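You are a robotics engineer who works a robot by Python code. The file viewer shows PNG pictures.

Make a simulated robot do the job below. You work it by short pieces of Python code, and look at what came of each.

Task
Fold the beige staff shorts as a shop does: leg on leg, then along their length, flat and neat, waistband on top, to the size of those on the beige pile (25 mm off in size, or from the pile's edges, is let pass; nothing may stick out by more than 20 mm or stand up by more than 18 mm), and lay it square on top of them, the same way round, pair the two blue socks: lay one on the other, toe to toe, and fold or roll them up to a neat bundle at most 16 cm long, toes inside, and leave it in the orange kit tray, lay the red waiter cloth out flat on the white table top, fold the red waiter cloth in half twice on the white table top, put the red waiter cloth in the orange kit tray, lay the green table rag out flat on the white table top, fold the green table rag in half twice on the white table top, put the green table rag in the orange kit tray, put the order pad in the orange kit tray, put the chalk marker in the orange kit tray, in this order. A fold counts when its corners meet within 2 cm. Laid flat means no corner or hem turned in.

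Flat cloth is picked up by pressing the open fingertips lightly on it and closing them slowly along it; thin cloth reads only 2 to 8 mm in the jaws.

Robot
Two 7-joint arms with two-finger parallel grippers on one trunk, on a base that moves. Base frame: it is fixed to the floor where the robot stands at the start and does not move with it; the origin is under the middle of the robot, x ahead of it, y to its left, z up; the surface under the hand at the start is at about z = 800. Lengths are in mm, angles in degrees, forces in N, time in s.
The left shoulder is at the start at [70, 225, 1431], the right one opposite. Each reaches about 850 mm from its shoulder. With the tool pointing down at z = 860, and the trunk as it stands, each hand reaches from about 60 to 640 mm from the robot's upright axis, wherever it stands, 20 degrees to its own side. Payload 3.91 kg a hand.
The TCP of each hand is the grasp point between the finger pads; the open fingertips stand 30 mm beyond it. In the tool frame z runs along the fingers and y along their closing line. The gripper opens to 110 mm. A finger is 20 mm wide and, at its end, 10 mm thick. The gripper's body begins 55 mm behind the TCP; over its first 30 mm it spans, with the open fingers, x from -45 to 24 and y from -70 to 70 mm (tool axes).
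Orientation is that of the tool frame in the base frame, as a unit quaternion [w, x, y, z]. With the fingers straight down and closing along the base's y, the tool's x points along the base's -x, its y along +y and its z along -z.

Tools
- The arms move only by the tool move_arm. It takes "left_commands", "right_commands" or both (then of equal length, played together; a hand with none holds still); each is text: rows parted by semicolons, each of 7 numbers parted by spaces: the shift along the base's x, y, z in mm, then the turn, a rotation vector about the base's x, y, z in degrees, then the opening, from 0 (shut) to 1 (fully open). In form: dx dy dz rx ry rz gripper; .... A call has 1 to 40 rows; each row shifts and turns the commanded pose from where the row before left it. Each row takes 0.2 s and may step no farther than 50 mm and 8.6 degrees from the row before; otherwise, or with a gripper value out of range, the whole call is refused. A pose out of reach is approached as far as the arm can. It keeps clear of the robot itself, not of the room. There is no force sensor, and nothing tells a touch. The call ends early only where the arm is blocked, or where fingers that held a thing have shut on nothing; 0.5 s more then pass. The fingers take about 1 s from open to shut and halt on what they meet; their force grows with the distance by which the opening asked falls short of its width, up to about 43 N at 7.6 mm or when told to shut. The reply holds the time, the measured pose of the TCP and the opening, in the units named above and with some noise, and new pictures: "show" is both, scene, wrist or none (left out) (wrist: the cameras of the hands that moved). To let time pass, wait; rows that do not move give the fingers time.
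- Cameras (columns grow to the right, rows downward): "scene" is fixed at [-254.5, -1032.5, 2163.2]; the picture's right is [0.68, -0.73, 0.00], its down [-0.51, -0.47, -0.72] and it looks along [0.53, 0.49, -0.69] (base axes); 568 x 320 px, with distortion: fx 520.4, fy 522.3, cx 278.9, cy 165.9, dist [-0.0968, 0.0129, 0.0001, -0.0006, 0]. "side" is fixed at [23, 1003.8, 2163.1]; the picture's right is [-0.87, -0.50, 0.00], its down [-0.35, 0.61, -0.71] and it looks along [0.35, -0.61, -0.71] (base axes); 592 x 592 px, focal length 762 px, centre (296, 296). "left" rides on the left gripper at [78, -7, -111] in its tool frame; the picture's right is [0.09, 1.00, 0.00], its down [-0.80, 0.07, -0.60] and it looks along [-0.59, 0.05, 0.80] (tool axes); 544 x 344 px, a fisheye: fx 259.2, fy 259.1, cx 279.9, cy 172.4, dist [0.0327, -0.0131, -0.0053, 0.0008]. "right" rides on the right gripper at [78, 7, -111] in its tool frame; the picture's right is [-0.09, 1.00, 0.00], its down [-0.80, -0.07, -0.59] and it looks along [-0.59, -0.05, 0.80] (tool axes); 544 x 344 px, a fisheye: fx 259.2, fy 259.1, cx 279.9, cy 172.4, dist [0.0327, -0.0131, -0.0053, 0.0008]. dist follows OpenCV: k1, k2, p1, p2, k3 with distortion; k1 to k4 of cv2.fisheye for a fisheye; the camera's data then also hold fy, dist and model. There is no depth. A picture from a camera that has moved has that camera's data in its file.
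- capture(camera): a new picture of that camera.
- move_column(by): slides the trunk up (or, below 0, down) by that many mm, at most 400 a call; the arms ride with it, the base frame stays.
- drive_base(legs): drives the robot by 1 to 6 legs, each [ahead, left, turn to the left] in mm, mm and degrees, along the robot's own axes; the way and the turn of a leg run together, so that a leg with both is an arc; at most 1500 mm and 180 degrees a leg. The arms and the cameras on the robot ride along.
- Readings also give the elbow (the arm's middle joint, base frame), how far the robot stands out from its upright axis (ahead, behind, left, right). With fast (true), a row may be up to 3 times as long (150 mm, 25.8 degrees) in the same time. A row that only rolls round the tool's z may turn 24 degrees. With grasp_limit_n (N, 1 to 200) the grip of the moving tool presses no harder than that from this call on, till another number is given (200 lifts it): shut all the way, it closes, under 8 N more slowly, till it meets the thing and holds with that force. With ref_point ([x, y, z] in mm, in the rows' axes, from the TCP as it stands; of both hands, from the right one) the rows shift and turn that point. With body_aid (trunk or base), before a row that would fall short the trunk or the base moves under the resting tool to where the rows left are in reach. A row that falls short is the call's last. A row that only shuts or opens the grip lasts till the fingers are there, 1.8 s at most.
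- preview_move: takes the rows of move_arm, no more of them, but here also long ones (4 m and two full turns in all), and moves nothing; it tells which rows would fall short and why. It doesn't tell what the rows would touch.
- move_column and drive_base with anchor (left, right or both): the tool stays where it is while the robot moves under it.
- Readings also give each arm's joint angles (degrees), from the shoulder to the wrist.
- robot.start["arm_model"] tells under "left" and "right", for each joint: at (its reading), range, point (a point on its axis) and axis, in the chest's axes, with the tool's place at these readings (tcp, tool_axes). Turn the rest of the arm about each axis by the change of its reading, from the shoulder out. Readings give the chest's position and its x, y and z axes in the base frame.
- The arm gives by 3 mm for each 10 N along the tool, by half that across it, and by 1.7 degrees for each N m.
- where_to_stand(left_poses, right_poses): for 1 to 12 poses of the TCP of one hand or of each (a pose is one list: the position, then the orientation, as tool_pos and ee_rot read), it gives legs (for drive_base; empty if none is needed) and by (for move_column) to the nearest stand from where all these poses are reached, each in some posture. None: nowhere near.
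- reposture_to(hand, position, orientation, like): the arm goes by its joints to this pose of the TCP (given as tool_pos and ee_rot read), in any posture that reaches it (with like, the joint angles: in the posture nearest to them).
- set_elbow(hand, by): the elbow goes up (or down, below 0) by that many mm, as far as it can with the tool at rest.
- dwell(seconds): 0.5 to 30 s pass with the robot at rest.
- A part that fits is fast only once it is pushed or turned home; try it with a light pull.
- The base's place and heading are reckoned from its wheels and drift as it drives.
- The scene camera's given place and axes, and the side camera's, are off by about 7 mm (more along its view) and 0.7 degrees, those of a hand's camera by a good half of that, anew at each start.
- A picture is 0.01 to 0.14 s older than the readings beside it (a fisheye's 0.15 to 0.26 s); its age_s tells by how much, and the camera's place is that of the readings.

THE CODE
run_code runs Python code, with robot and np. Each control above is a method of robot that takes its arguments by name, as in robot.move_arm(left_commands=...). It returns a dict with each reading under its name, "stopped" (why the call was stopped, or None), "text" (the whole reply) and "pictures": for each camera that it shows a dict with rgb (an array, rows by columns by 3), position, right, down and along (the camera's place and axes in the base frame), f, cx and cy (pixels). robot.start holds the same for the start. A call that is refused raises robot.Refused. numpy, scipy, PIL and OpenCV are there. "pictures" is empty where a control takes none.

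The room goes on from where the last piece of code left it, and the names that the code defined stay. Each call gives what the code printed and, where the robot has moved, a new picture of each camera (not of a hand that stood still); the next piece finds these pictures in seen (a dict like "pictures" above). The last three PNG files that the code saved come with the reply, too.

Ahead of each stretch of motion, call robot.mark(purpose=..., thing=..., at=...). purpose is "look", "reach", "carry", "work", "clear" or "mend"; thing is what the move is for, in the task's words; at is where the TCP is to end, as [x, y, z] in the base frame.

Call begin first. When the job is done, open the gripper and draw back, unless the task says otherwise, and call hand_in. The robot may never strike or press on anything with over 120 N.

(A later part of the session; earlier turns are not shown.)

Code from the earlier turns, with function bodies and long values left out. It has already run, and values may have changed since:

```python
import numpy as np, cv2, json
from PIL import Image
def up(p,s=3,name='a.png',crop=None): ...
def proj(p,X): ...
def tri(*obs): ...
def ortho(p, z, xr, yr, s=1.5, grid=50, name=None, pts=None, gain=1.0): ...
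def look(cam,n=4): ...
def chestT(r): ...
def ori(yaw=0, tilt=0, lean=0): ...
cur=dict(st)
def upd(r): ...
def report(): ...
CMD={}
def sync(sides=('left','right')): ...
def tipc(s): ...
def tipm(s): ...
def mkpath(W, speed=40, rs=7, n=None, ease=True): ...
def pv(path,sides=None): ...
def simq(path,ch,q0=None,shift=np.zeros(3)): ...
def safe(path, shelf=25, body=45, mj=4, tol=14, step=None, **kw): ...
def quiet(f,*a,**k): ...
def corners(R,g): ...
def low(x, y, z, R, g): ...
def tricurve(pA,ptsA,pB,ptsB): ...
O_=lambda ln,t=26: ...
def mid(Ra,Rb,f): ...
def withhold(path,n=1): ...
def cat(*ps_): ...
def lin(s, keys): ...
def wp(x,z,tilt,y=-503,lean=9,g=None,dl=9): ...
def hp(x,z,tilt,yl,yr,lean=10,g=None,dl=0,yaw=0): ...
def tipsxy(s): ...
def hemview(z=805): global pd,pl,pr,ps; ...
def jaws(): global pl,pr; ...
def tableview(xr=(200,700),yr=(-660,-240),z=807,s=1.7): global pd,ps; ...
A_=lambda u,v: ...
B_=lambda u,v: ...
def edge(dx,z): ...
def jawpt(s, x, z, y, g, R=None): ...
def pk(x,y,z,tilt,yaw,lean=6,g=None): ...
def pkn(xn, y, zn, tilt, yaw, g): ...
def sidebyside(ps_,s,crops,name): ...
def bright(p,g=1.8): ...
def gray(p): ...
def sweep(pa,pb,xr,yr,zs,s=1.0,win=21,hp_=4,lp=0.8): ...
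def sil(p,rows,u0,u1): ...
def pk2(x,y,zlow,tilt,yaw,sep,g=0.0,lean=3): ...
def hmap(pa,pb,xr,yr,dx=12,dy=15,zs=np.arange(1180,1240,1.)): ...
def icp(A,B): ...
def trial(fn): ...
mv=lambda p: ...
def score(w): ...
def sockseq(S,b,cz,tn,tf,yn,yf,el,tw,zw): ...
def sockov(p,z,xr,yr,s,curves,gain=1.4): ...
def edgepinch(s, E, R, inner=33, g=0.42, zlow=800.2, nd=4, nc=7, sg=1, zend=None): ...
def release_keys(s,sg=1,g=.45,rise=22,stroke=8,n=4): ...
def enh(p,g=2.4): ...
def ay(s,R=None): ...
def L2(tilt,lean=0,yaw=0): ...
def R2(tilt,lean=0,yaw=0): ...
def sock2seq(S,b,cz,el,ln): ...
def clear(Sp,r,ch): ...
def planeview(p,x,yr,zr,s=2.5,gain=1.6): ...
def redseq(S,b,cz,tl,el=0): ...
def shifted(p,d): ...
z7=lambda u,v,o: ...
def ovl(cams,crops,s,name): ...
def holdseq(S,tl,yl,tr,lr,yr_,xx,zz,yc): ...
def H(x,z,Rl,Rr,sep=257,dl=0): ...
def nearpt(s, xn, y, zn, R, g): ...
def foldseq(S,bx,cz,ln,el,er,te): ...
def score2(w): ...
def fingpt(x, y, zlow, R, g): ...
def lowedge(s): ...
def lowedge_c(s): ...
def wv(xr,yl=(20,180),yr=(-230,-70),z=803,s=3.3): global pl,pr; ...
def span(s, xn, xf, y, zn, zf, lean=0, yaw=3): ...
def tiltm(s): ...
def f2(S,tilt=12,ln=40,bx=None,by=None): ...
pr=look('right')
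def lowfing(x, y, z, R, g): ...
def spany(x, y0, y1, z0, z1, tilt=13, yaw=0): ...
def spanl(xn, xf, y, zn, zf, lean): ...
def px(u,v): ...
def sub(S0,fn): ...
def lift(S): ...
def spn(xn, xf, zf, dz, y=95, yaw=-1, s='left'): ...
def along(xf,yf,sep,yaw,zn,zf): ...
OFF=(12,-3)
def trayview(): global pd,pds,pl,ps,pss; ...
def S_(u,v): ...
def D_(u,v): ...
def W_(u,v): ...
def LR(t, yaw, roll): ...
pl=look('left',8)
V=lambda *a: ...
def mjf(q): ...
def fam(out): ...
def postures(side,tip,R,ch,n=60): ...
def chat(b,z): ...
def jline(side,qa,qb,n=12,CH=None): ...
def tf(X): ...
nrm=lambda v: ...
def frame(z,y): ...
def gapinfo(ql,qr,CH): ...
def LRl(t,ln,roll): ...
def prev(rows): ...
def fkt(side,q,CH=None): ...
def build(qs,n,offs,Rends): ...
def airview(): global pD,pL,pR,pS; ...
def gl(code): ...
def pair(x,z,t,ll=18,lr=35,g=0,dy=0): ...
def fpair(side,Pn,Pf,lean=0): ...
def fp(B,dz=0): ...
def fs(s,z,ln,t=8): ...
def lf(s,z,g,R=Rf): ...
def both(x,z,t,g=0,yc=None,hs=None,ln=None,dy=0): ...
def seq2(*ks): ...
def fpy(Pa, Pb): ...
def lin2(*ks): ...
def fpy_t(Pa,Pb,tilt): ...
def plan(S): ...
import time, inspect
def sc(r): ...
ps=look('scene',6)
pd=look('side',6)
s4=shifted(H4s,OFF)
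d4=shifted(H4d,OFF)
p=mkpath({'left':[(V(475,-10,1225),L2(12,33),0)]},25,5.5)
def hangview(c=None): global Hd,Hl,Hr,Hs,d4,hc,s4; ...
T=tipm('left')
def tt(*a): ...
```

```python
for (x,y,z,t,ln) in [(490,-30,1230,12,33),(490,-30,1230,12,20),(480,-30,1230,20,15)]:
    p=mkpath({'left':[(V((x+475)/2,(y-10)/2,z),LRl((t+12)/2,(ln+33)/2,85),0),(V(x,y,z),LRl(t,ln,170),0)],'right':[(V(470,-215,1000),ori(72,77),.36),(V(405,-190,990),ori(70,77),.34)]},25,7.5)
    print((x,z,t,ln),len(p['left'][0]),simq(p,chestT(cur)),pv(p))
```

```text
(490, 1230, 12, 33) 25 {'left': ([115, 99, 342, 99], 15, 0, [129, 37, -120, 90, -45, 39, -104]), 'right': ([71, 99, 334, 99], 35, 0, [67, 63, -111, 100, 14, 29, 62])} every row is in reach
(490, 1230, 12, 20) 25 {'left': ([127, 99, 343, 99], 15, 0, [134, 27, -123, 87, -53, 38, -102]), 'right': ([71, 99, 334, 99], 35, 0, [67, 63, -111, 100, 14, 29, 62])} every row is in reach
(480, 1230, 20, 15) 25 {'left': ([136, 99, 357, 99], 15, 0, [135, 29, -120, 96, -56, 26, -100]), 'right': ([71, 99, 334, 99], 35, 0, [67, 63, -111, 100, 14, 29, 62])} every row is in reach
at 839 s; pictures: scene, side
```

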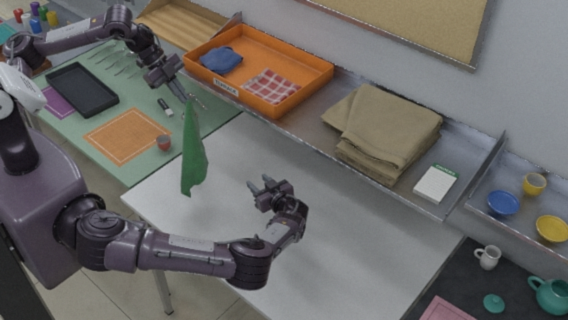

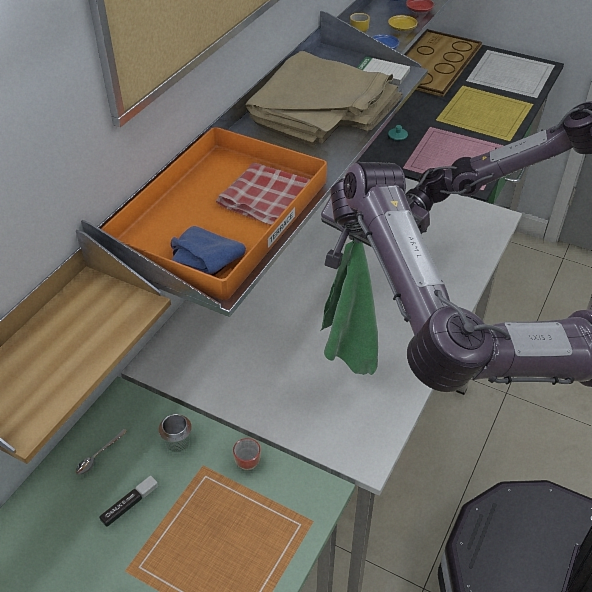

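```python
robot.mark(purpose="work",thing="green table rag",at=[485,-25,1230])
p=mkpath({'left':[(V(485,-25,1230),LRl(12,24,110),0)],'right':[(V(455,-215,995),ori(72,77),.4)]},25,7.5)
safe(p,shelf=20,mj=-3,tol=45)
```

```text
left tip [ 485.3  -24.3 1231.2] err [0.4 0.6 1.3] w 1.9 q [126, 34, -111, 88, -61, 34, -48]
right tip [ 455.9 -216.   995.3] err [ 1.  -1.   0.4] w 43.3 q [69, 59, -108, 89, 11, 38, 65]
at 843 s; pictures: scene, right, left, side
```

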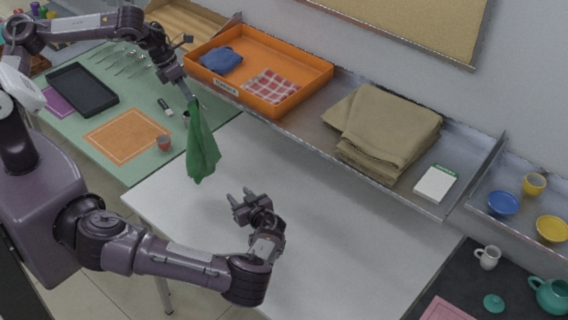

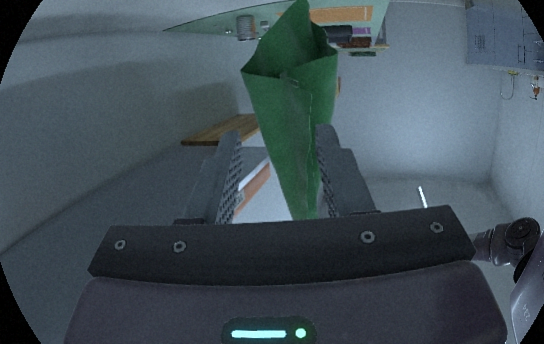

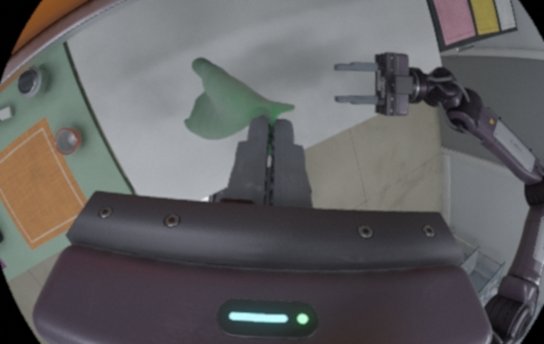

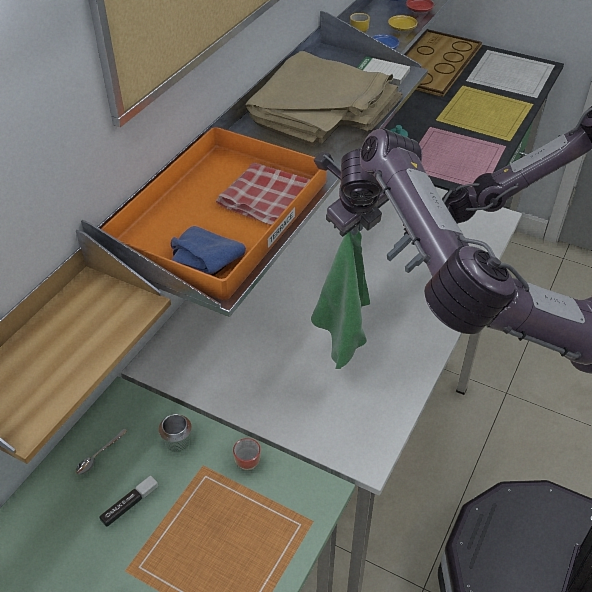

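```python
time.sleep(1); hangview()
```

```text
[(154, 82, 244, 212), (304, 231, 394, 361)]
at 845 s; pictures: b.png, a.png
```

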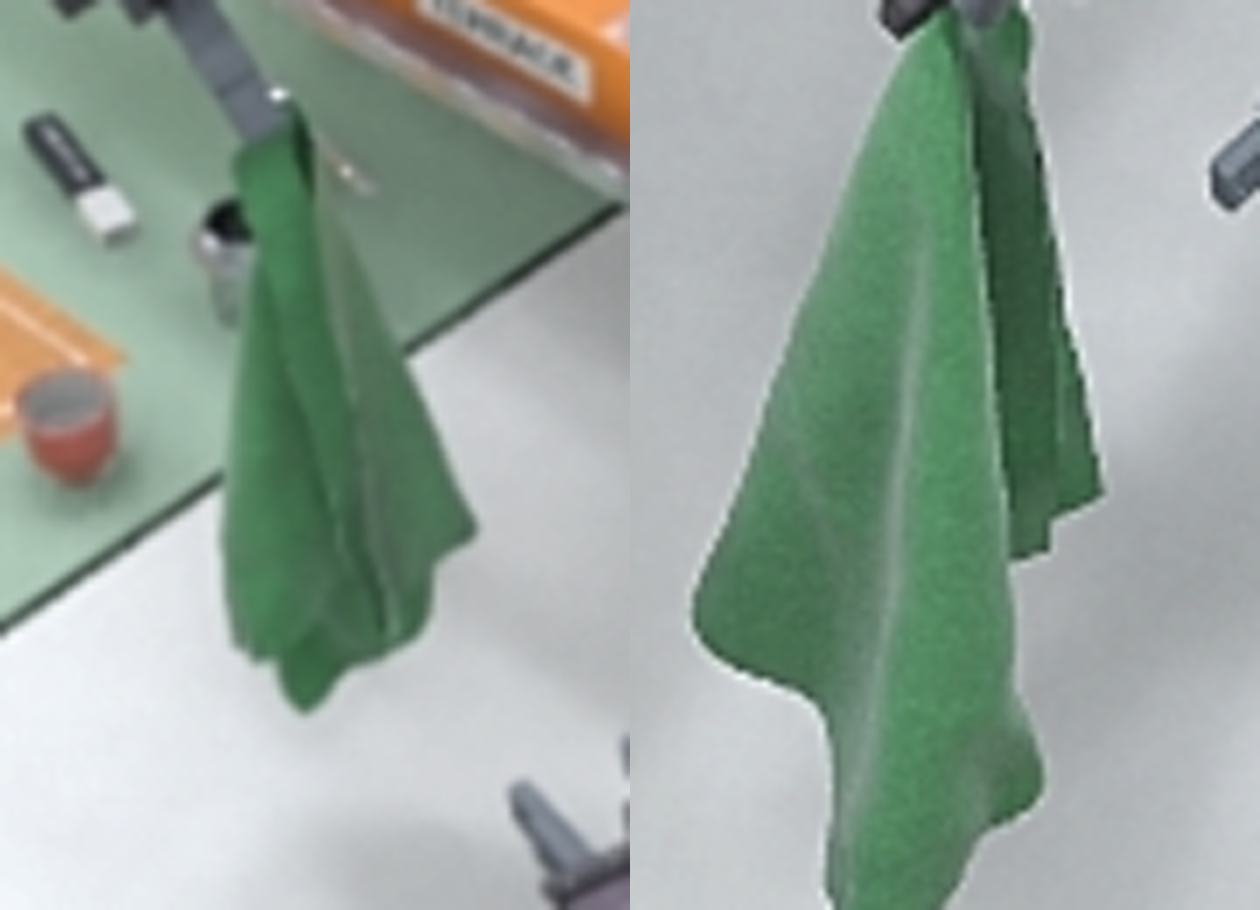

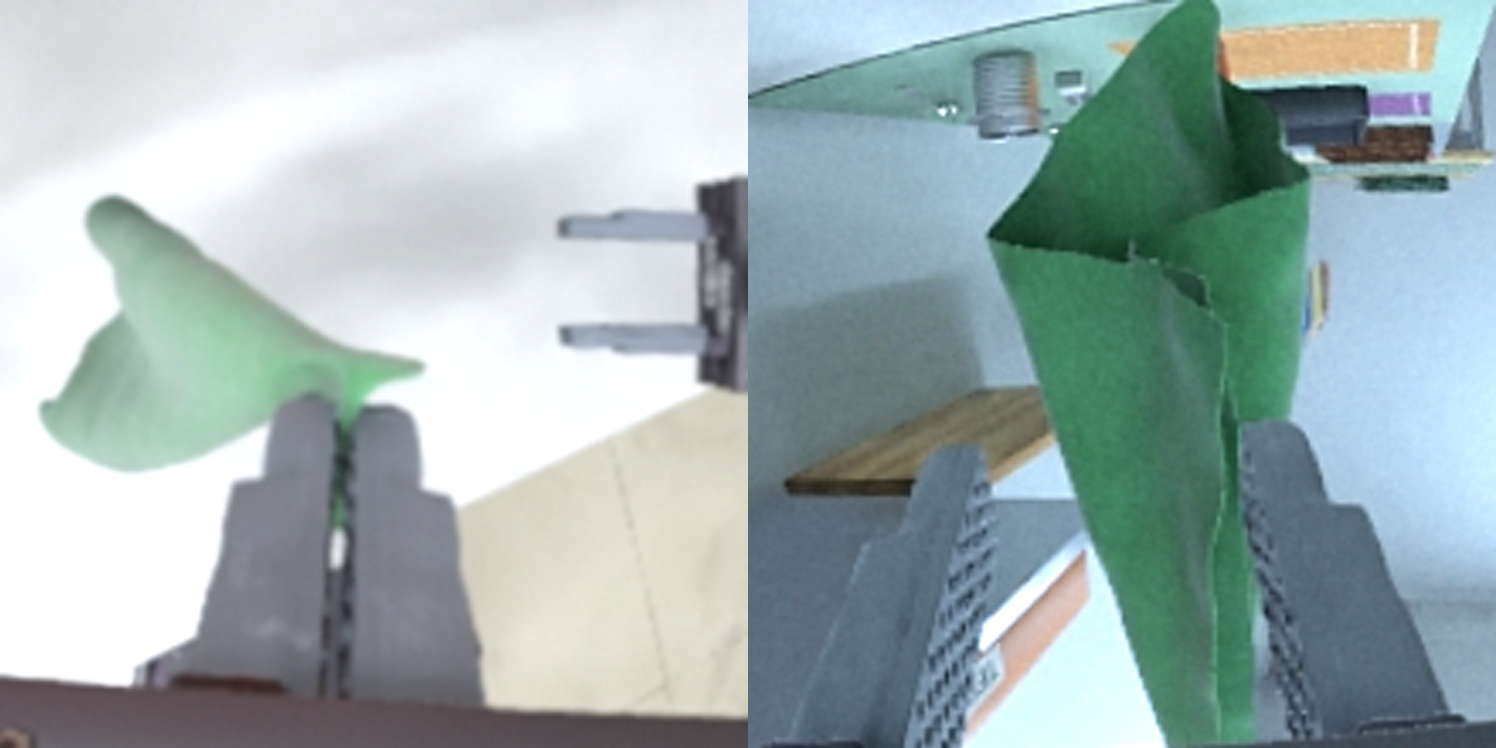

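```python
Hr=look('right',8)
up(enh(Hr,1.9),11,'a.png',crop=(255,45,340,145))
up(enh(Hd,1.7),12,'b.png',crop=(345,255,385,325))
T=tipm('left')
for su in [(304+473/7,231+493/7),(304+420/7,231+550/7)]:
    for ru in [(170+(1225-748)/3.4,325/3.4),(170+(1205-748)/3.4,280/3.4),(170+(1132-748)/3.4,250/3.4)]:
        tt((d4,*su),(Hr,*ru))
```

```text
(array([462.1, -86.5, 984.7]), [1.4, 1.4]) dist 255.0 az -110.0 r 66.0
(array([465.7, -98.5, 970.6]), [0.1, 0.1]) dist 272.0 az -105.0 r 77.0
(array([ 476.4, -115.6,  956.8]), [5.9, 5.9]) dist 289.0 az -96.0 r 92.0
(array([467. , -55.8, 987.2]), [3.6, 3.6]) dist 247.0 az -120.0 r 36.0
(array([471.1, -68.8, 971.4]), [2.1, 2.1]) dist 264.0 az -108.0 r 47.0
(array([483.1, -87.6, 956.1]), [8.6, 8.6]) dist 282.0 az -92.0 r 63.0
at 845 s; pictures: a.png, b.png
```

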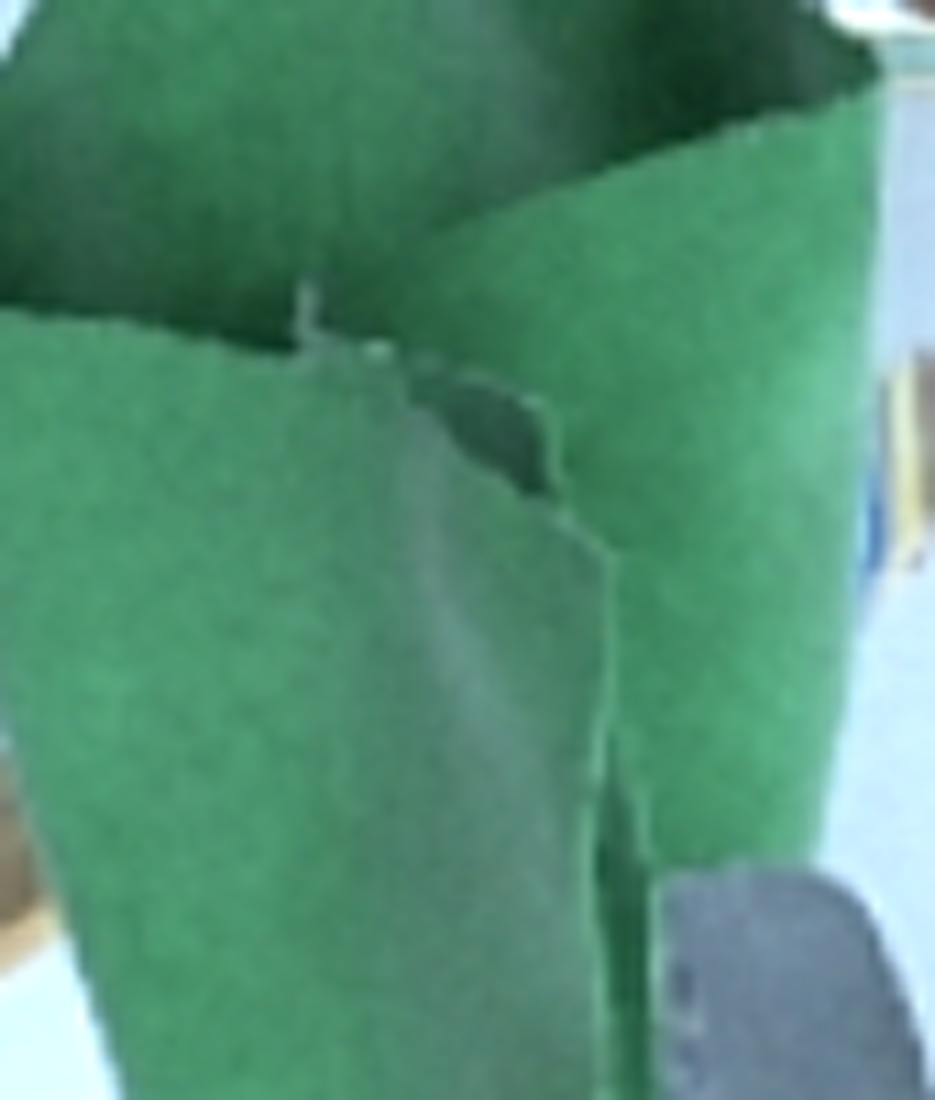

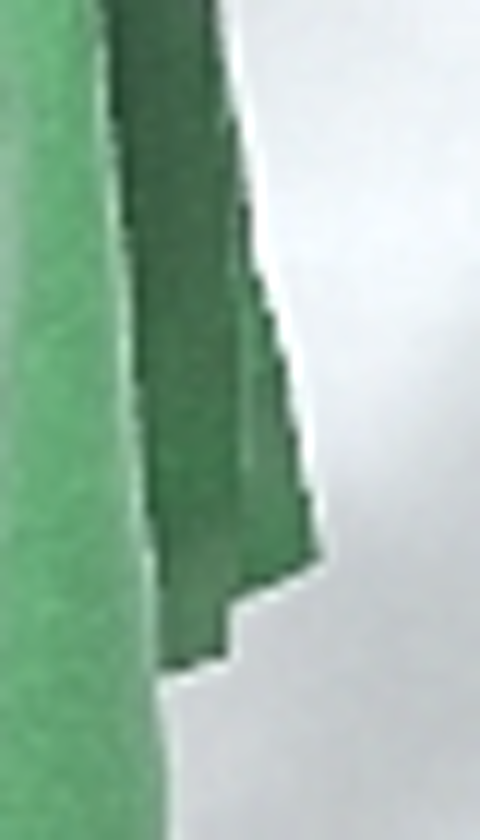

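```python
Cc=V(462.1,-86.5,984.7); az=66; Rr=ori(az,77); dv=Rr[:,2]
pre=Cc+V(0,0,9)-24*dv
robot.mark(purpose="reach",thing="green table rag",at=pre.round().tolist())
p=mkpath({'right':[(pre-45*dv,Rr,.3),(pre,Rr,.27)]},22,6)
print(len(p['right'][0]),simq(p,chestT(cur)),pv(p))
Hr0=Hr; safe(p,shelf=20,mj=-3,tol=45)
Hr=look('right',8); Hd=look('side',10); d4=shifted(Hd,OFF); Hl=look('left',5)
up(enh(Hr,1.9),7,'a.png',crop=(215,40,345,170))
up(enh(Hd,1.7),12,'b.png',crop=(345,255,415,325))
```

```text
7 {'right': ([136, 99, 410, 99], 39, 0, [66, 50, -106, 96, 13, 17, 66])} every row is in reach
right tip [ 453.2 -108.5  999.4] err [ 0.6 -0.6  0.5] w 30.2 q [66, 50, -106, 97, 13, 16, 66]
at 847 s; pictures: scene, right, side, a.png, b.png
```

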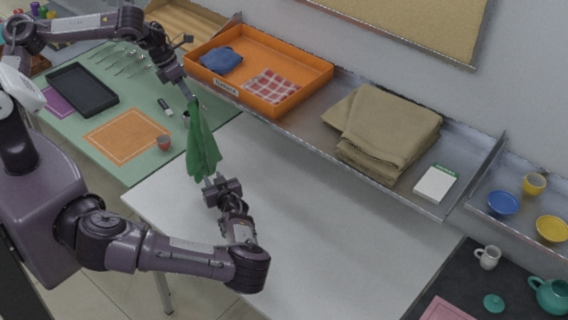

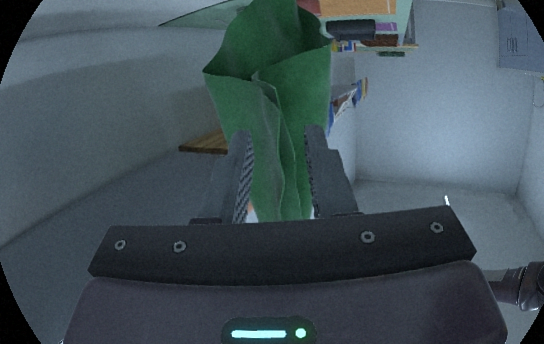

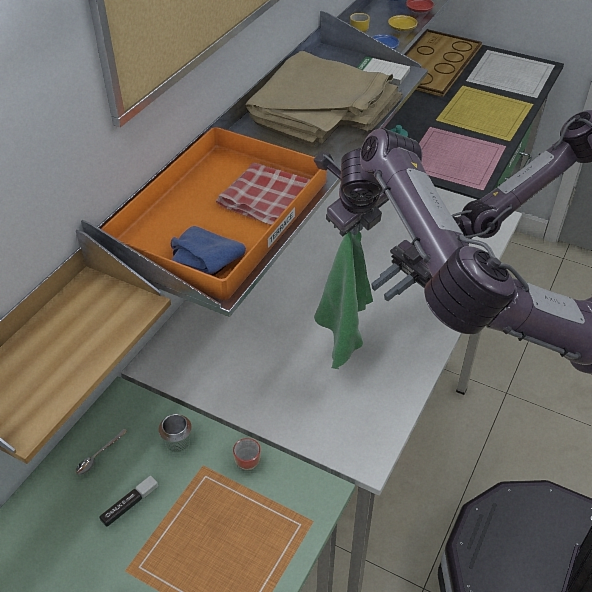

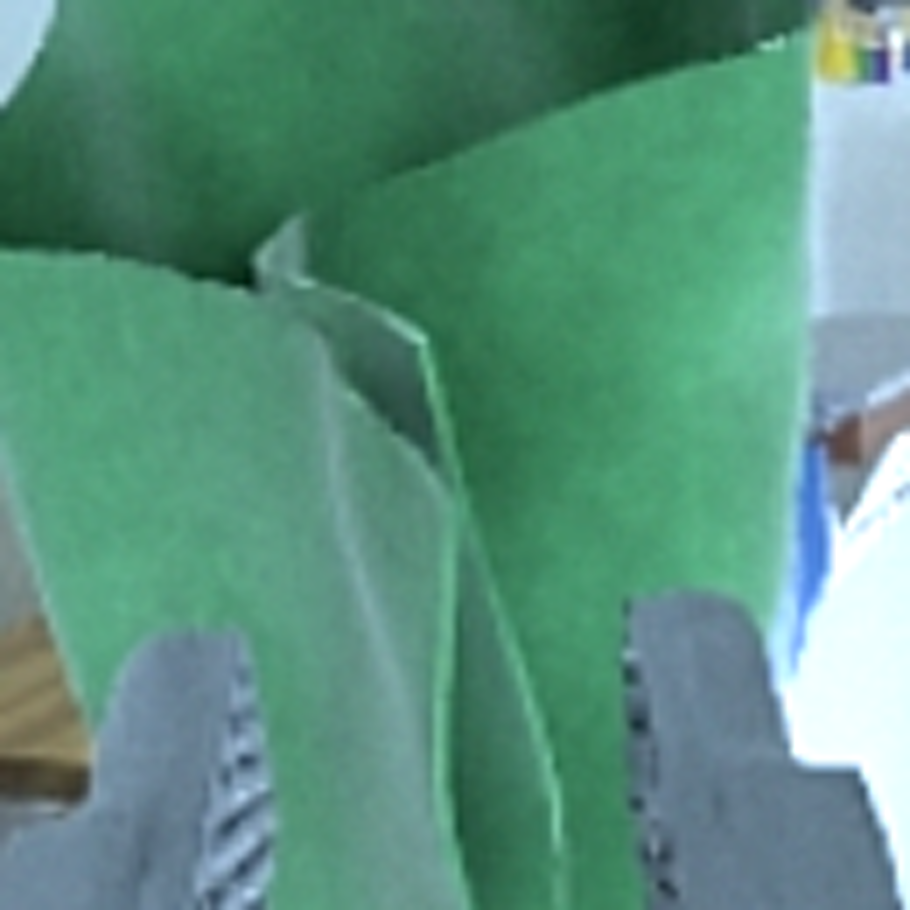

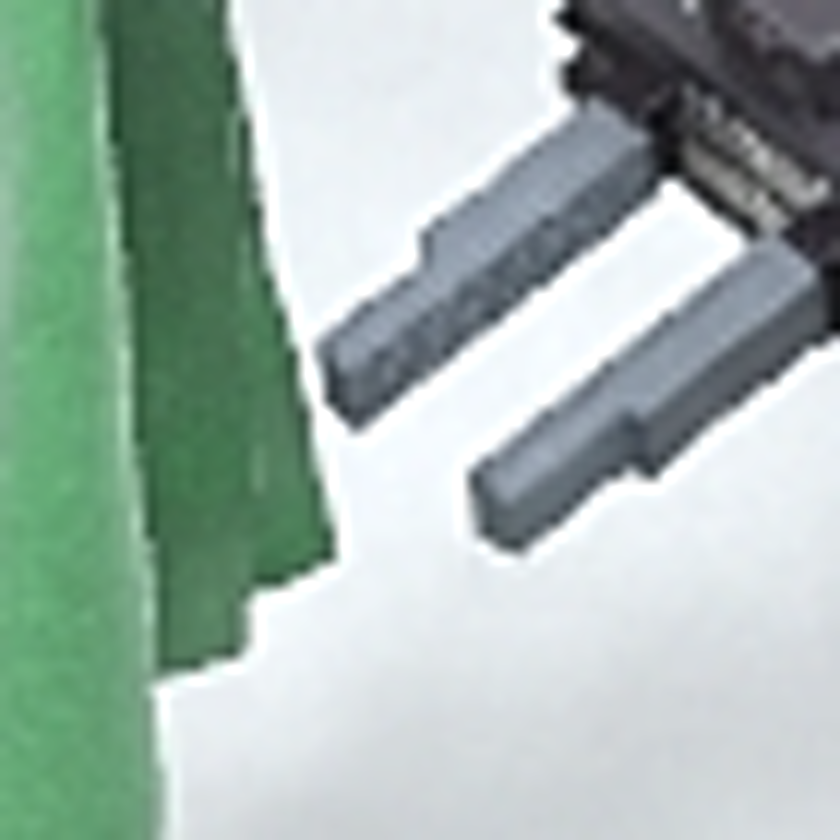

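```python
Rm=CMD['right'][1]; tp=tipm('right')
for sy in (-1,1):
    for sx in (-1,1):
        P=tp+Rm@V(10*sx,15.1*sy,0); u,v=proj(d4,P); u2,v2=proj(Hr,P); print(sx,sy,np.round([(u-345)*12,(v-255)*12]),np.round([(u2-215)*7,(v2-40)*7]))
for nm,a,b in (('outer',(280.4,112.9),(373.3,301.7)),('inner',(275.4,89),(365.6,309.6))):
    r=tri((Hr,*a),(d4,*b)); print(nm,r,(Rm.T@(r[0]-tp)).round(1))
```

```text
-1 -1 [357. 354.] [276. 815.]
1 -1 [368. 420.] [242. 609.]
-1 1 [468. 450.] [623. 789.]
1 1 [478. 516.] [613. 579.]
outer (array([458.3, -87.4, 985.9]), [2.0, 2.0]) [ 8.3  3.9 23.9]
inner (array([468.1, -71.2, 971.4]), [2.3, 2.3]) [18.2  1.5 45.4]
at 847 s; pictures: none, as the robot has not moved
```

```python
tg=tipc('right')+Rm@V(-3,3,37.5)
robot.mark(purpose="reach",thing="green table rag",at=tg.round().tolist())
p=lin('right',[(tg,Rm,.25,4),(tg,Rm,0,1)])
safe(p,shelf=20,mj=-3,tol=45)
Hr=look('right',6); Hd=look('side',8)
up(enh(Hr,1.9),7,'a.png',crop=(215,60,345,190))
up(enh(Hd,1.7),12,'b.png',crop=(345,255,415,325))
```

```text
right tip [465.3 -72.3 994.2] err [0.4 0.4 0.8] w 1.9 q [66, 44, -106, 93, 13, 14, 67]
at 851 s; pictures: scene, right, side, a.png, b.png
```

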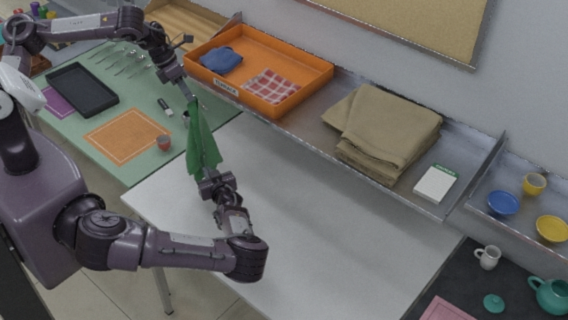

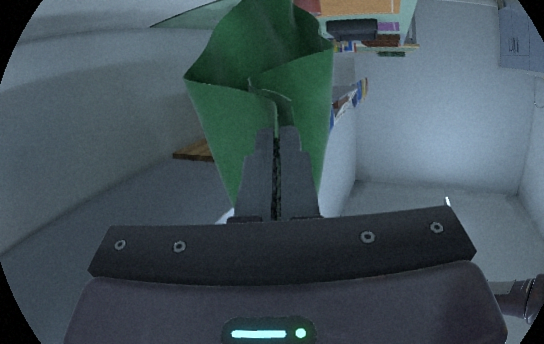

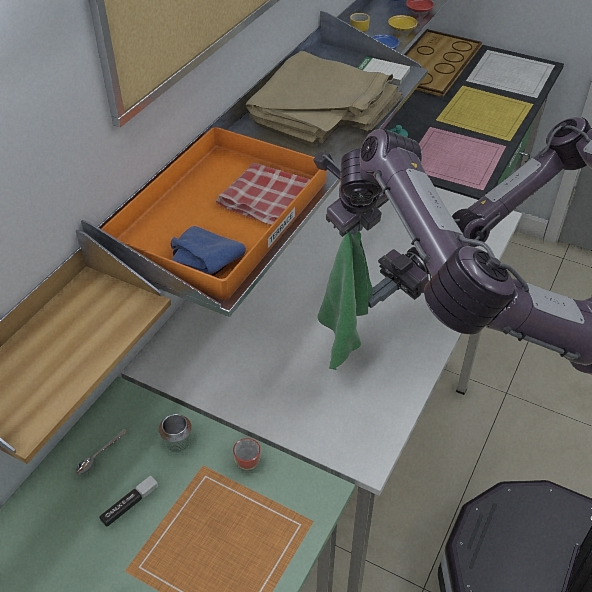

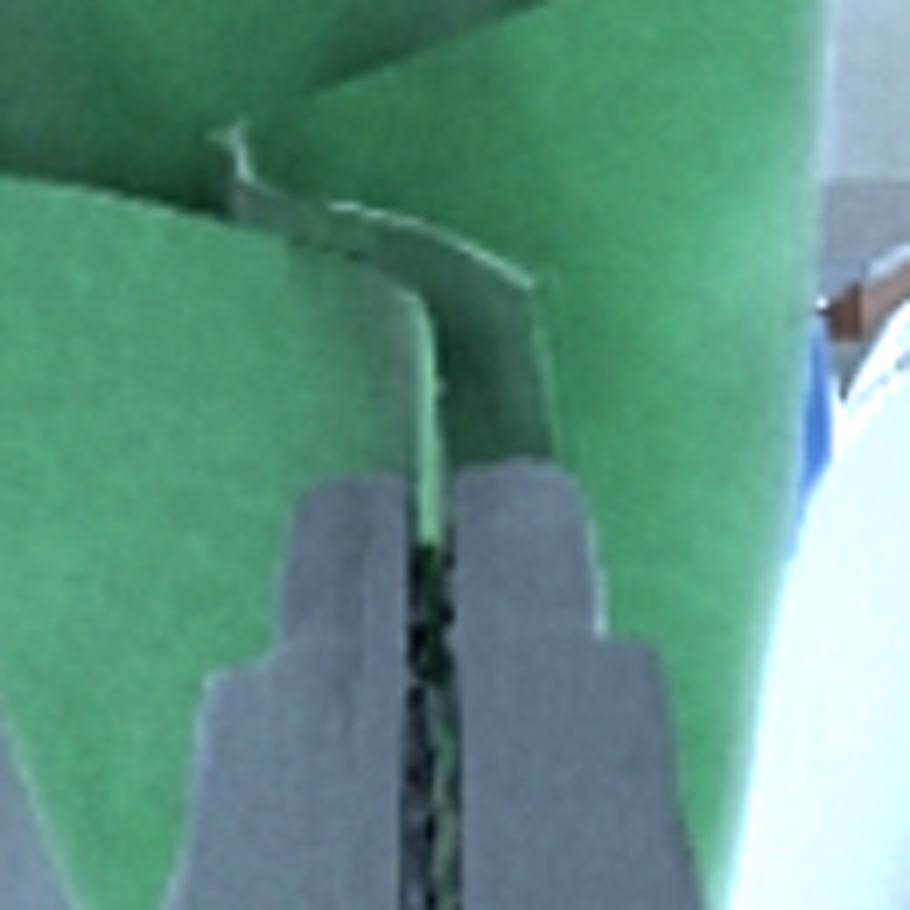

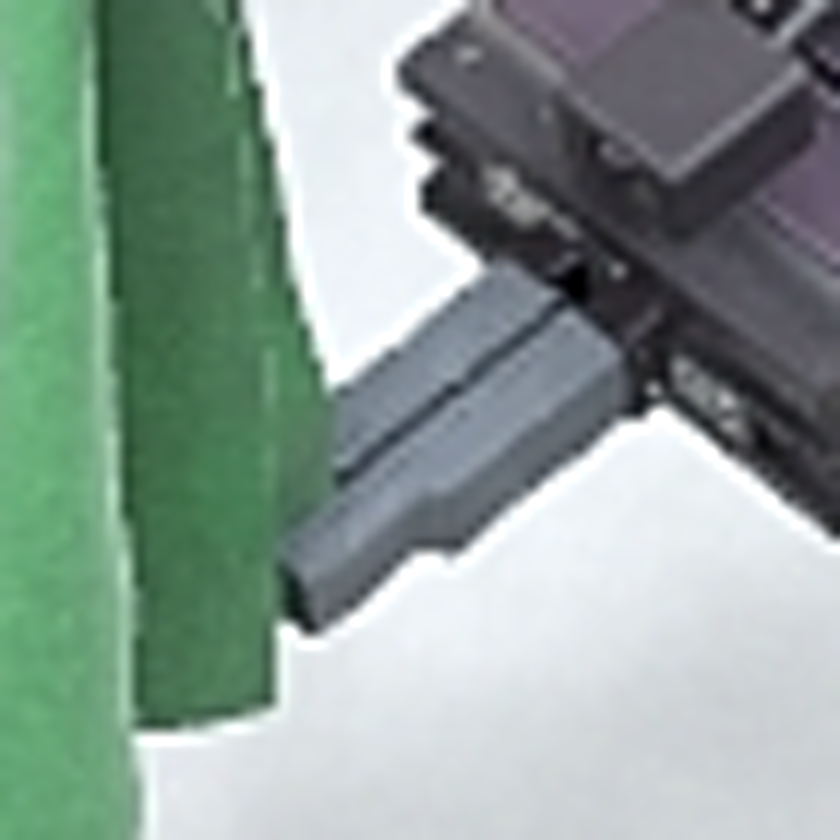

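```python
l0,r0=tipc('left'),tipc('right'); Rl0,Rr0=CMD['left'][1],CMD['right'][1]
m0=(l0+r0)/2; d0=l0-r0; L0=np.linalg.norm(d0); m1=V(400,-101,1135); print(L0)
W={'left':[],'right':[]}
for f in (.25,.5,.75,1):
    a=nrm(d0); b=V(0,1,0); om=np.arccos(a@b); d=(np.sin((1-f)*om)*a+np.sin(f*om)*b)/np.sin(om)*(234 if f<1 else 236)
    m=m0+(m1-m0)*f
    W['left'].append((m+d/2,LRl(12+6*f,24+4*f,110*(1-f)),0)); W['right'].append((m-d/2,mid(Rr0,R2(18,42),f),0))
p=mkpath(W,22,7)
print(len(p['left'][0]),simq(p,chestT(cur)),pv(p))
print(np.linalg.norm((p['left'][0]+30*p['left'][1][:,:,2])-(p['right'][0]+30*p['right'][1][:,:,2]),axis=1).round())
```

```text
241.9964435934181
17 {'left': ([145, 99, 350, 99], 20, 0, [109, 60, -99, 118, -58, 11, 59]), 'right': ([119, 99, 405, 99], 27, 0, [111, 68, -109, 117, -42, 21, 52])} every row is in reach
[240. 238. 236. 234. 234. 234. 234. 234. 234. 234. 234. 234. 234. 234. 235. 236. 236.]
at 851 s; pictures: scene, side
```

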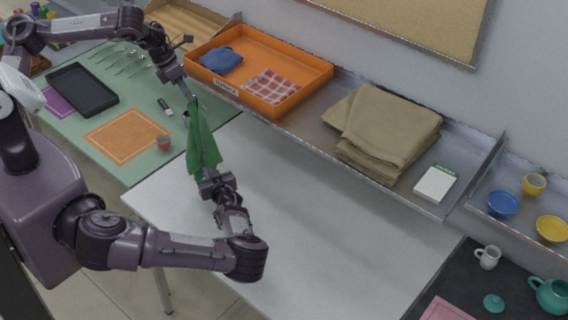

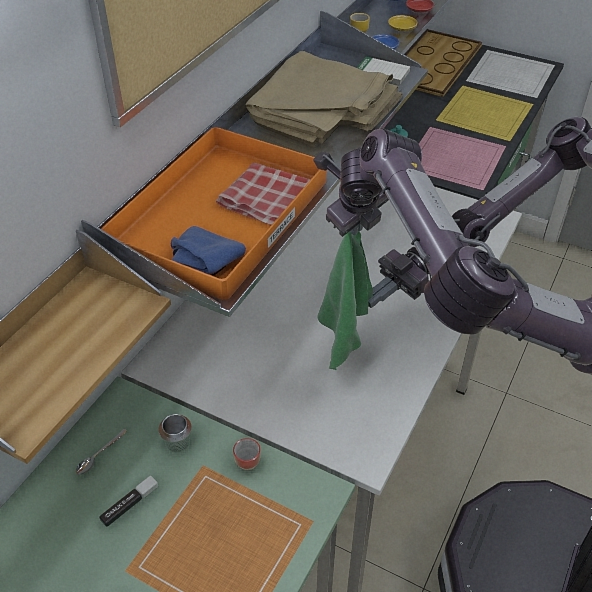

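```python
robot.mark(purpose="work",thing="green table rag",at=[400,-101,1135])
safe(p,shelf=20,mj=-3,tol=45); report()
time.sleep(.8); hangview(V(400,-101,1010))
```

```text
left tip [ 399.5   16.2 1135.7] err [-0.4 -0.5  0.6] w 1.9 q [109, 61, -100, 119, -58, 12, 59]
right tip [ 399.9 -217.8 1135.2] err [-0.   1.3  0.3] w 1.9 q [111, 68, -109, 118, -43, 21, 53]
left shelf,table,wall,body [176, 99, 459, 99] elbow [129.0, 377.0, 1369.0]
right shelf,table,wall,body [167, 99, 455, 99] elbow [101.0, -598.0, 1359.0]
arms 247
[(151, 115, 241, 245), (356, 233, 446, 363)]
at 856 s; pictures: scene, right, left, side, b.png, a.png
```

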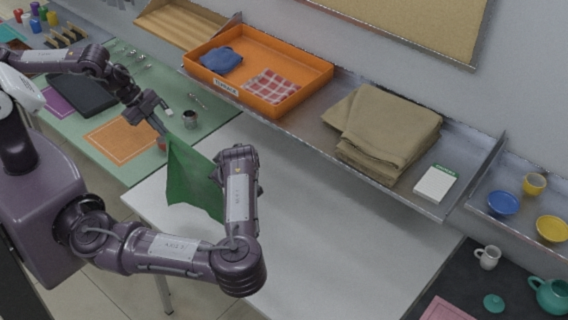

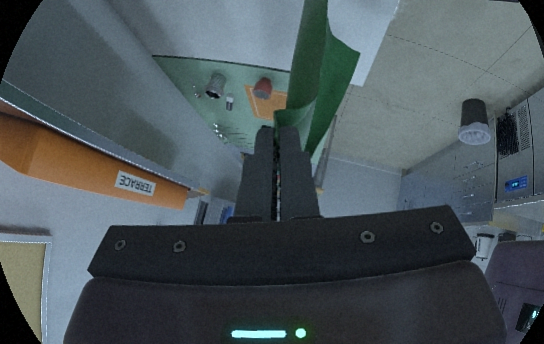

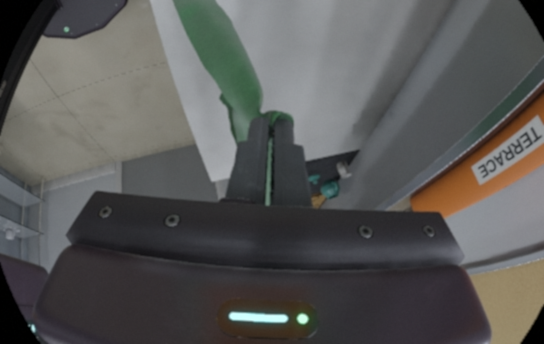

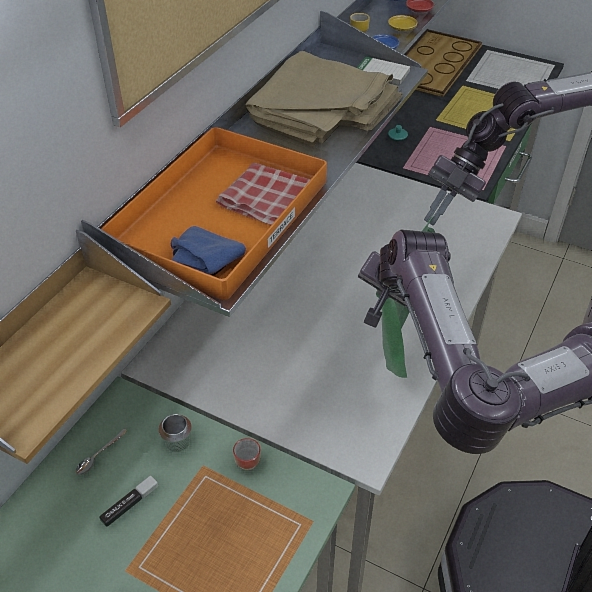

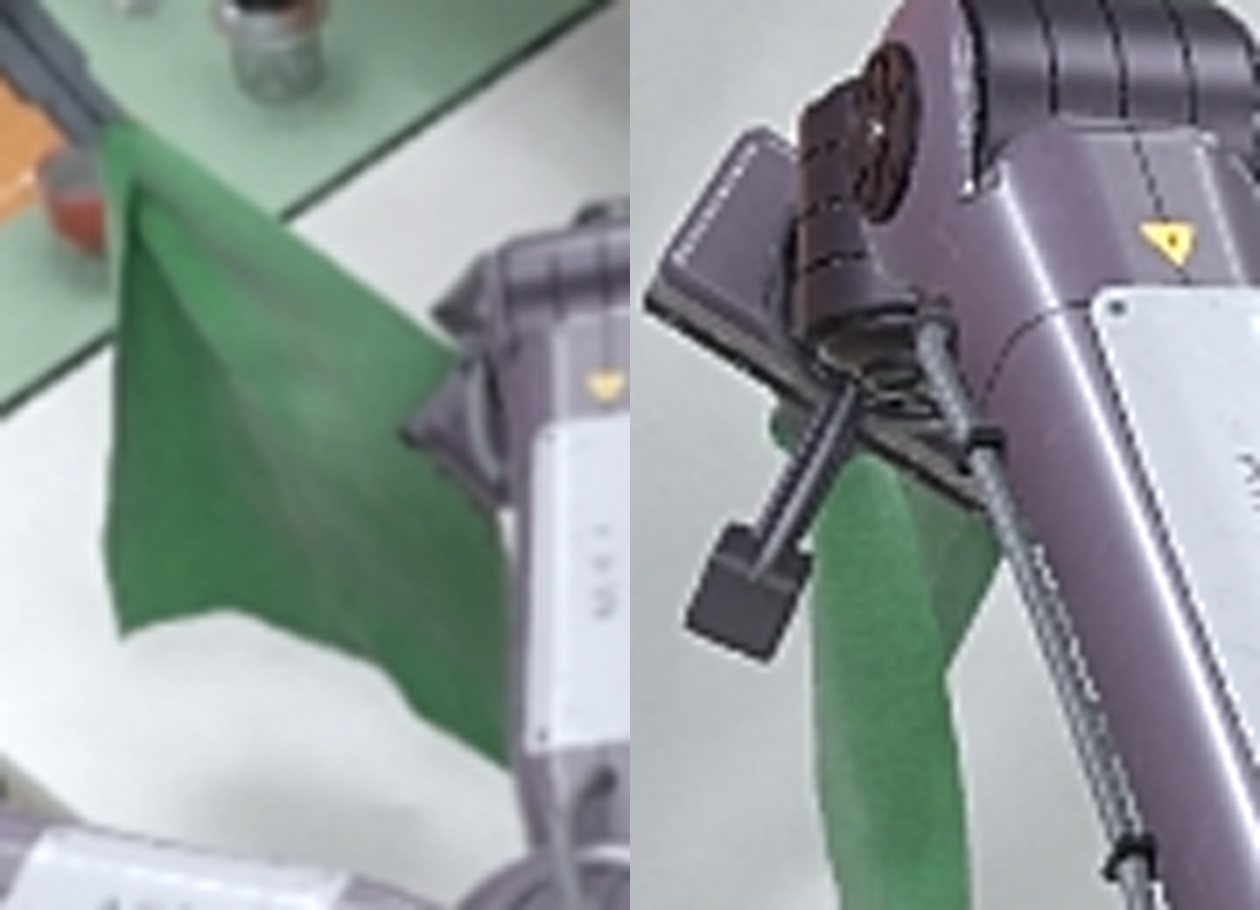

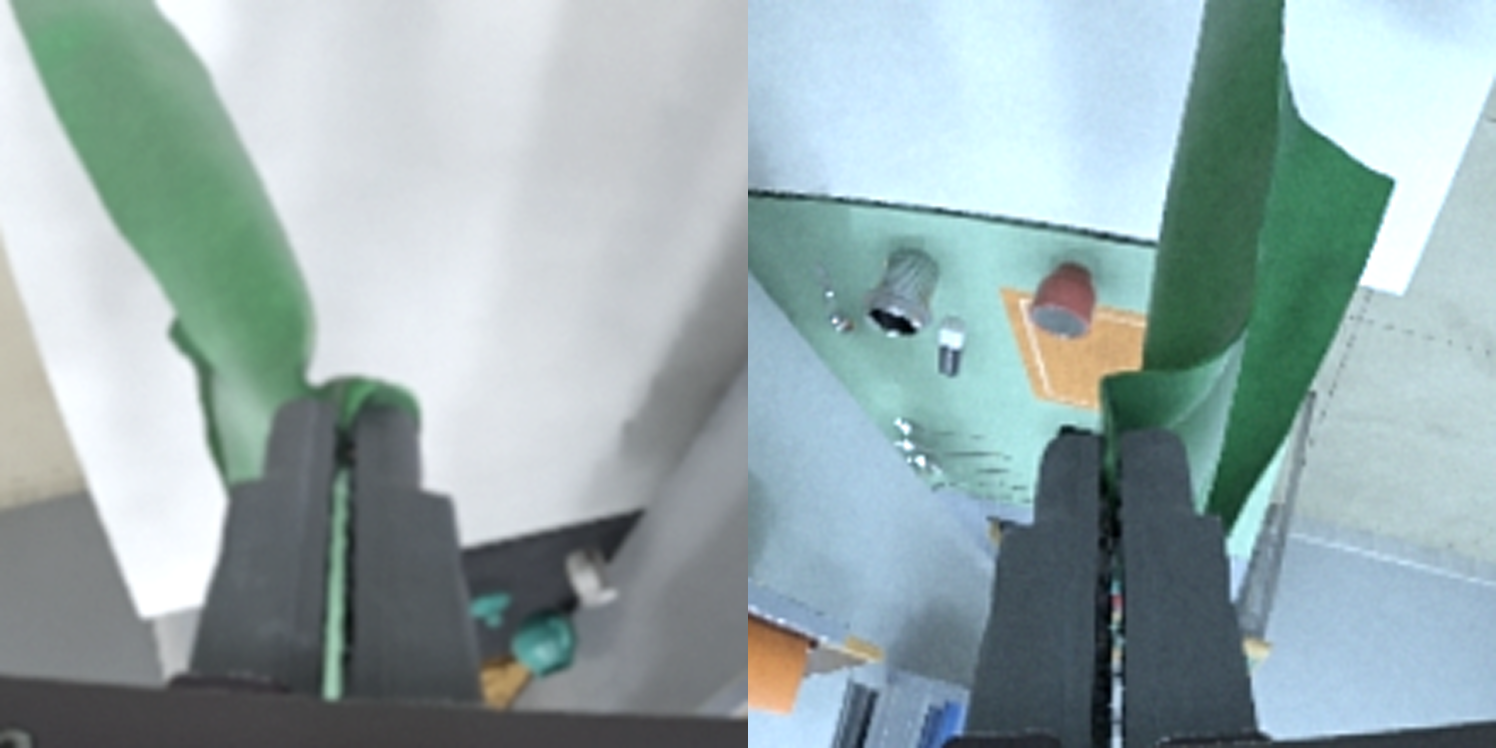

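```python
def dr(x,z,t,ll,lr,hs=118,yc=-101,g=0):
    return {'left':(V(x,yc+hs,z),L2(t,ll),g),'right':(V(x,yc-hs,z),R2(t,lr),g)}
def Wof(*ds): return {s:[d[s] for d in ds] for s in ds[0]}
for t1,tE,lrE,llE in [(5,25,14,25),(-5,30,14,25),(0,32,20,30)]:
    W=Wof(dr(305,1125,t1,38,38,119),dr(255,1080,t1,42,36,120),dr(252,995,t1,40,30,121),dr(272,925,t1+4,36,24,121),dr(345,880,10,32,18,121),dr(460,842,18,28,lrE,121),dr(570,813,tE,llE,lrE,121))
    p=mkpath(W,25,6); print(t1,tE,len(p['left'][0]),simq(p,chestT(cur)),pv(p))
```

```text
5 25 28 {'left': ([127, 52, 300, 99], 7, 0, [72, 25, -115, 54, -19, 11, 34]), 'right': ([119, 57, 302, 99], 5, 0, [77, 21, -122, 57, -25, 1, 42])} every row is in reach
-5 30 28 {'left': ([146, 44, 310, 99], 13, 0, [70, 28, -115, 58, -14, 6, 31]), 'right': ([139, 49, 313, 99], 12, 0, [76, 23, -123, 62, -19, -5, 41])} every row is in reach
0 32 28 {'left': ([158, 37, 312, 99], 9, 0, [68, 29, -114, 56, -9, 11, 28]), 'right': ([151, 43, 316, 99], 8, 0, [74, 26, -122, 62, -12, -1, 37])} every row is in reach
at 856 s; pictures: scene, side
```

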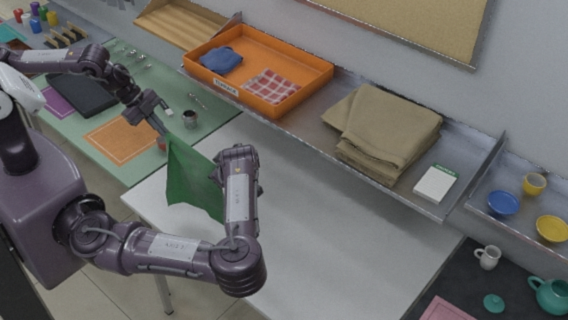

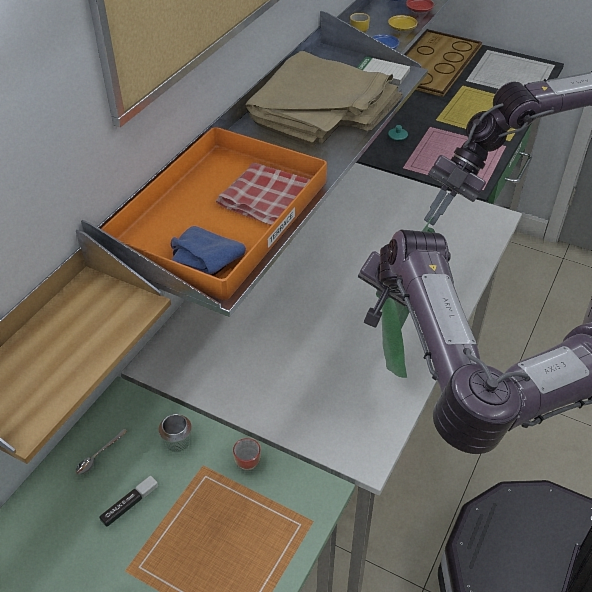

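```python
t1=-5
W=Wof(dr(305,1125,2,38,38,119),dr(255,1080,t1,42,36,120),dr(252,995,t1,40,30,121),dr(272,925,t1+3,38,24,121),dr(345,880,5,34,18,121),dr(470,842,12,30,14,121))
p=mkpath(W,25,6); print(len(p['left'][0]),simq(p,chestT(cur)),pv(p))
robot.mark(purpose="work",thing="green table rag",at=[470,-101,842])
safe(p,shelf=20,mj=-3,tol=45); report()
def ragview(xr=(230,640),yr=(-290,90),z=803,s=1.9):
    global ps,pd,pl,pr
    ps=look('scene',6); pd=look('side',6); pl=look('left',3); pr=look('right',3)
    Image.fromarray(np.hstack([ortho(shifted(q,OFF),z,xr,yr,s,50,gain=1.25) for q in (ps,pd)])).save('b.png')
    Image.fromarray(np.hstack([ortho(q,z,xr,yr,s,50,gain=1.3) for q in (pl,pr)])).save('d.png')
ragview()
```

```text
23 {'left': ([154, 95, 372, 99], 12, 0, [77, 38, -115, 76, -28, 13, 39]), 'right': ([146, 99, 374, 99], 12, 0, [85, 30, -122, 79, -37, 1, 51])} every row is in reach
left tip [469.4  20.  842.3] err [-0.6  0.2  0.2] w 1.9 q [78, 39, -116, 78, -27, 13, 40]
right tip [ 470.8 -219.9  843.4] err [0.9 2.1 1.4] w 1.9 q [86, 30, -122, 81, -37, 1, 51]
left shelf,table,wall,body [158, 96, 376, 99] elbow [213.0, 300.0, 1258.0]
right shelf,table,wall,body [148, 99, 377, 99] elbow [244.0, -463.0, 1287.0]
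arms 227
at 863 s; pictures: scene, right, left, side, b.png, d.png
```

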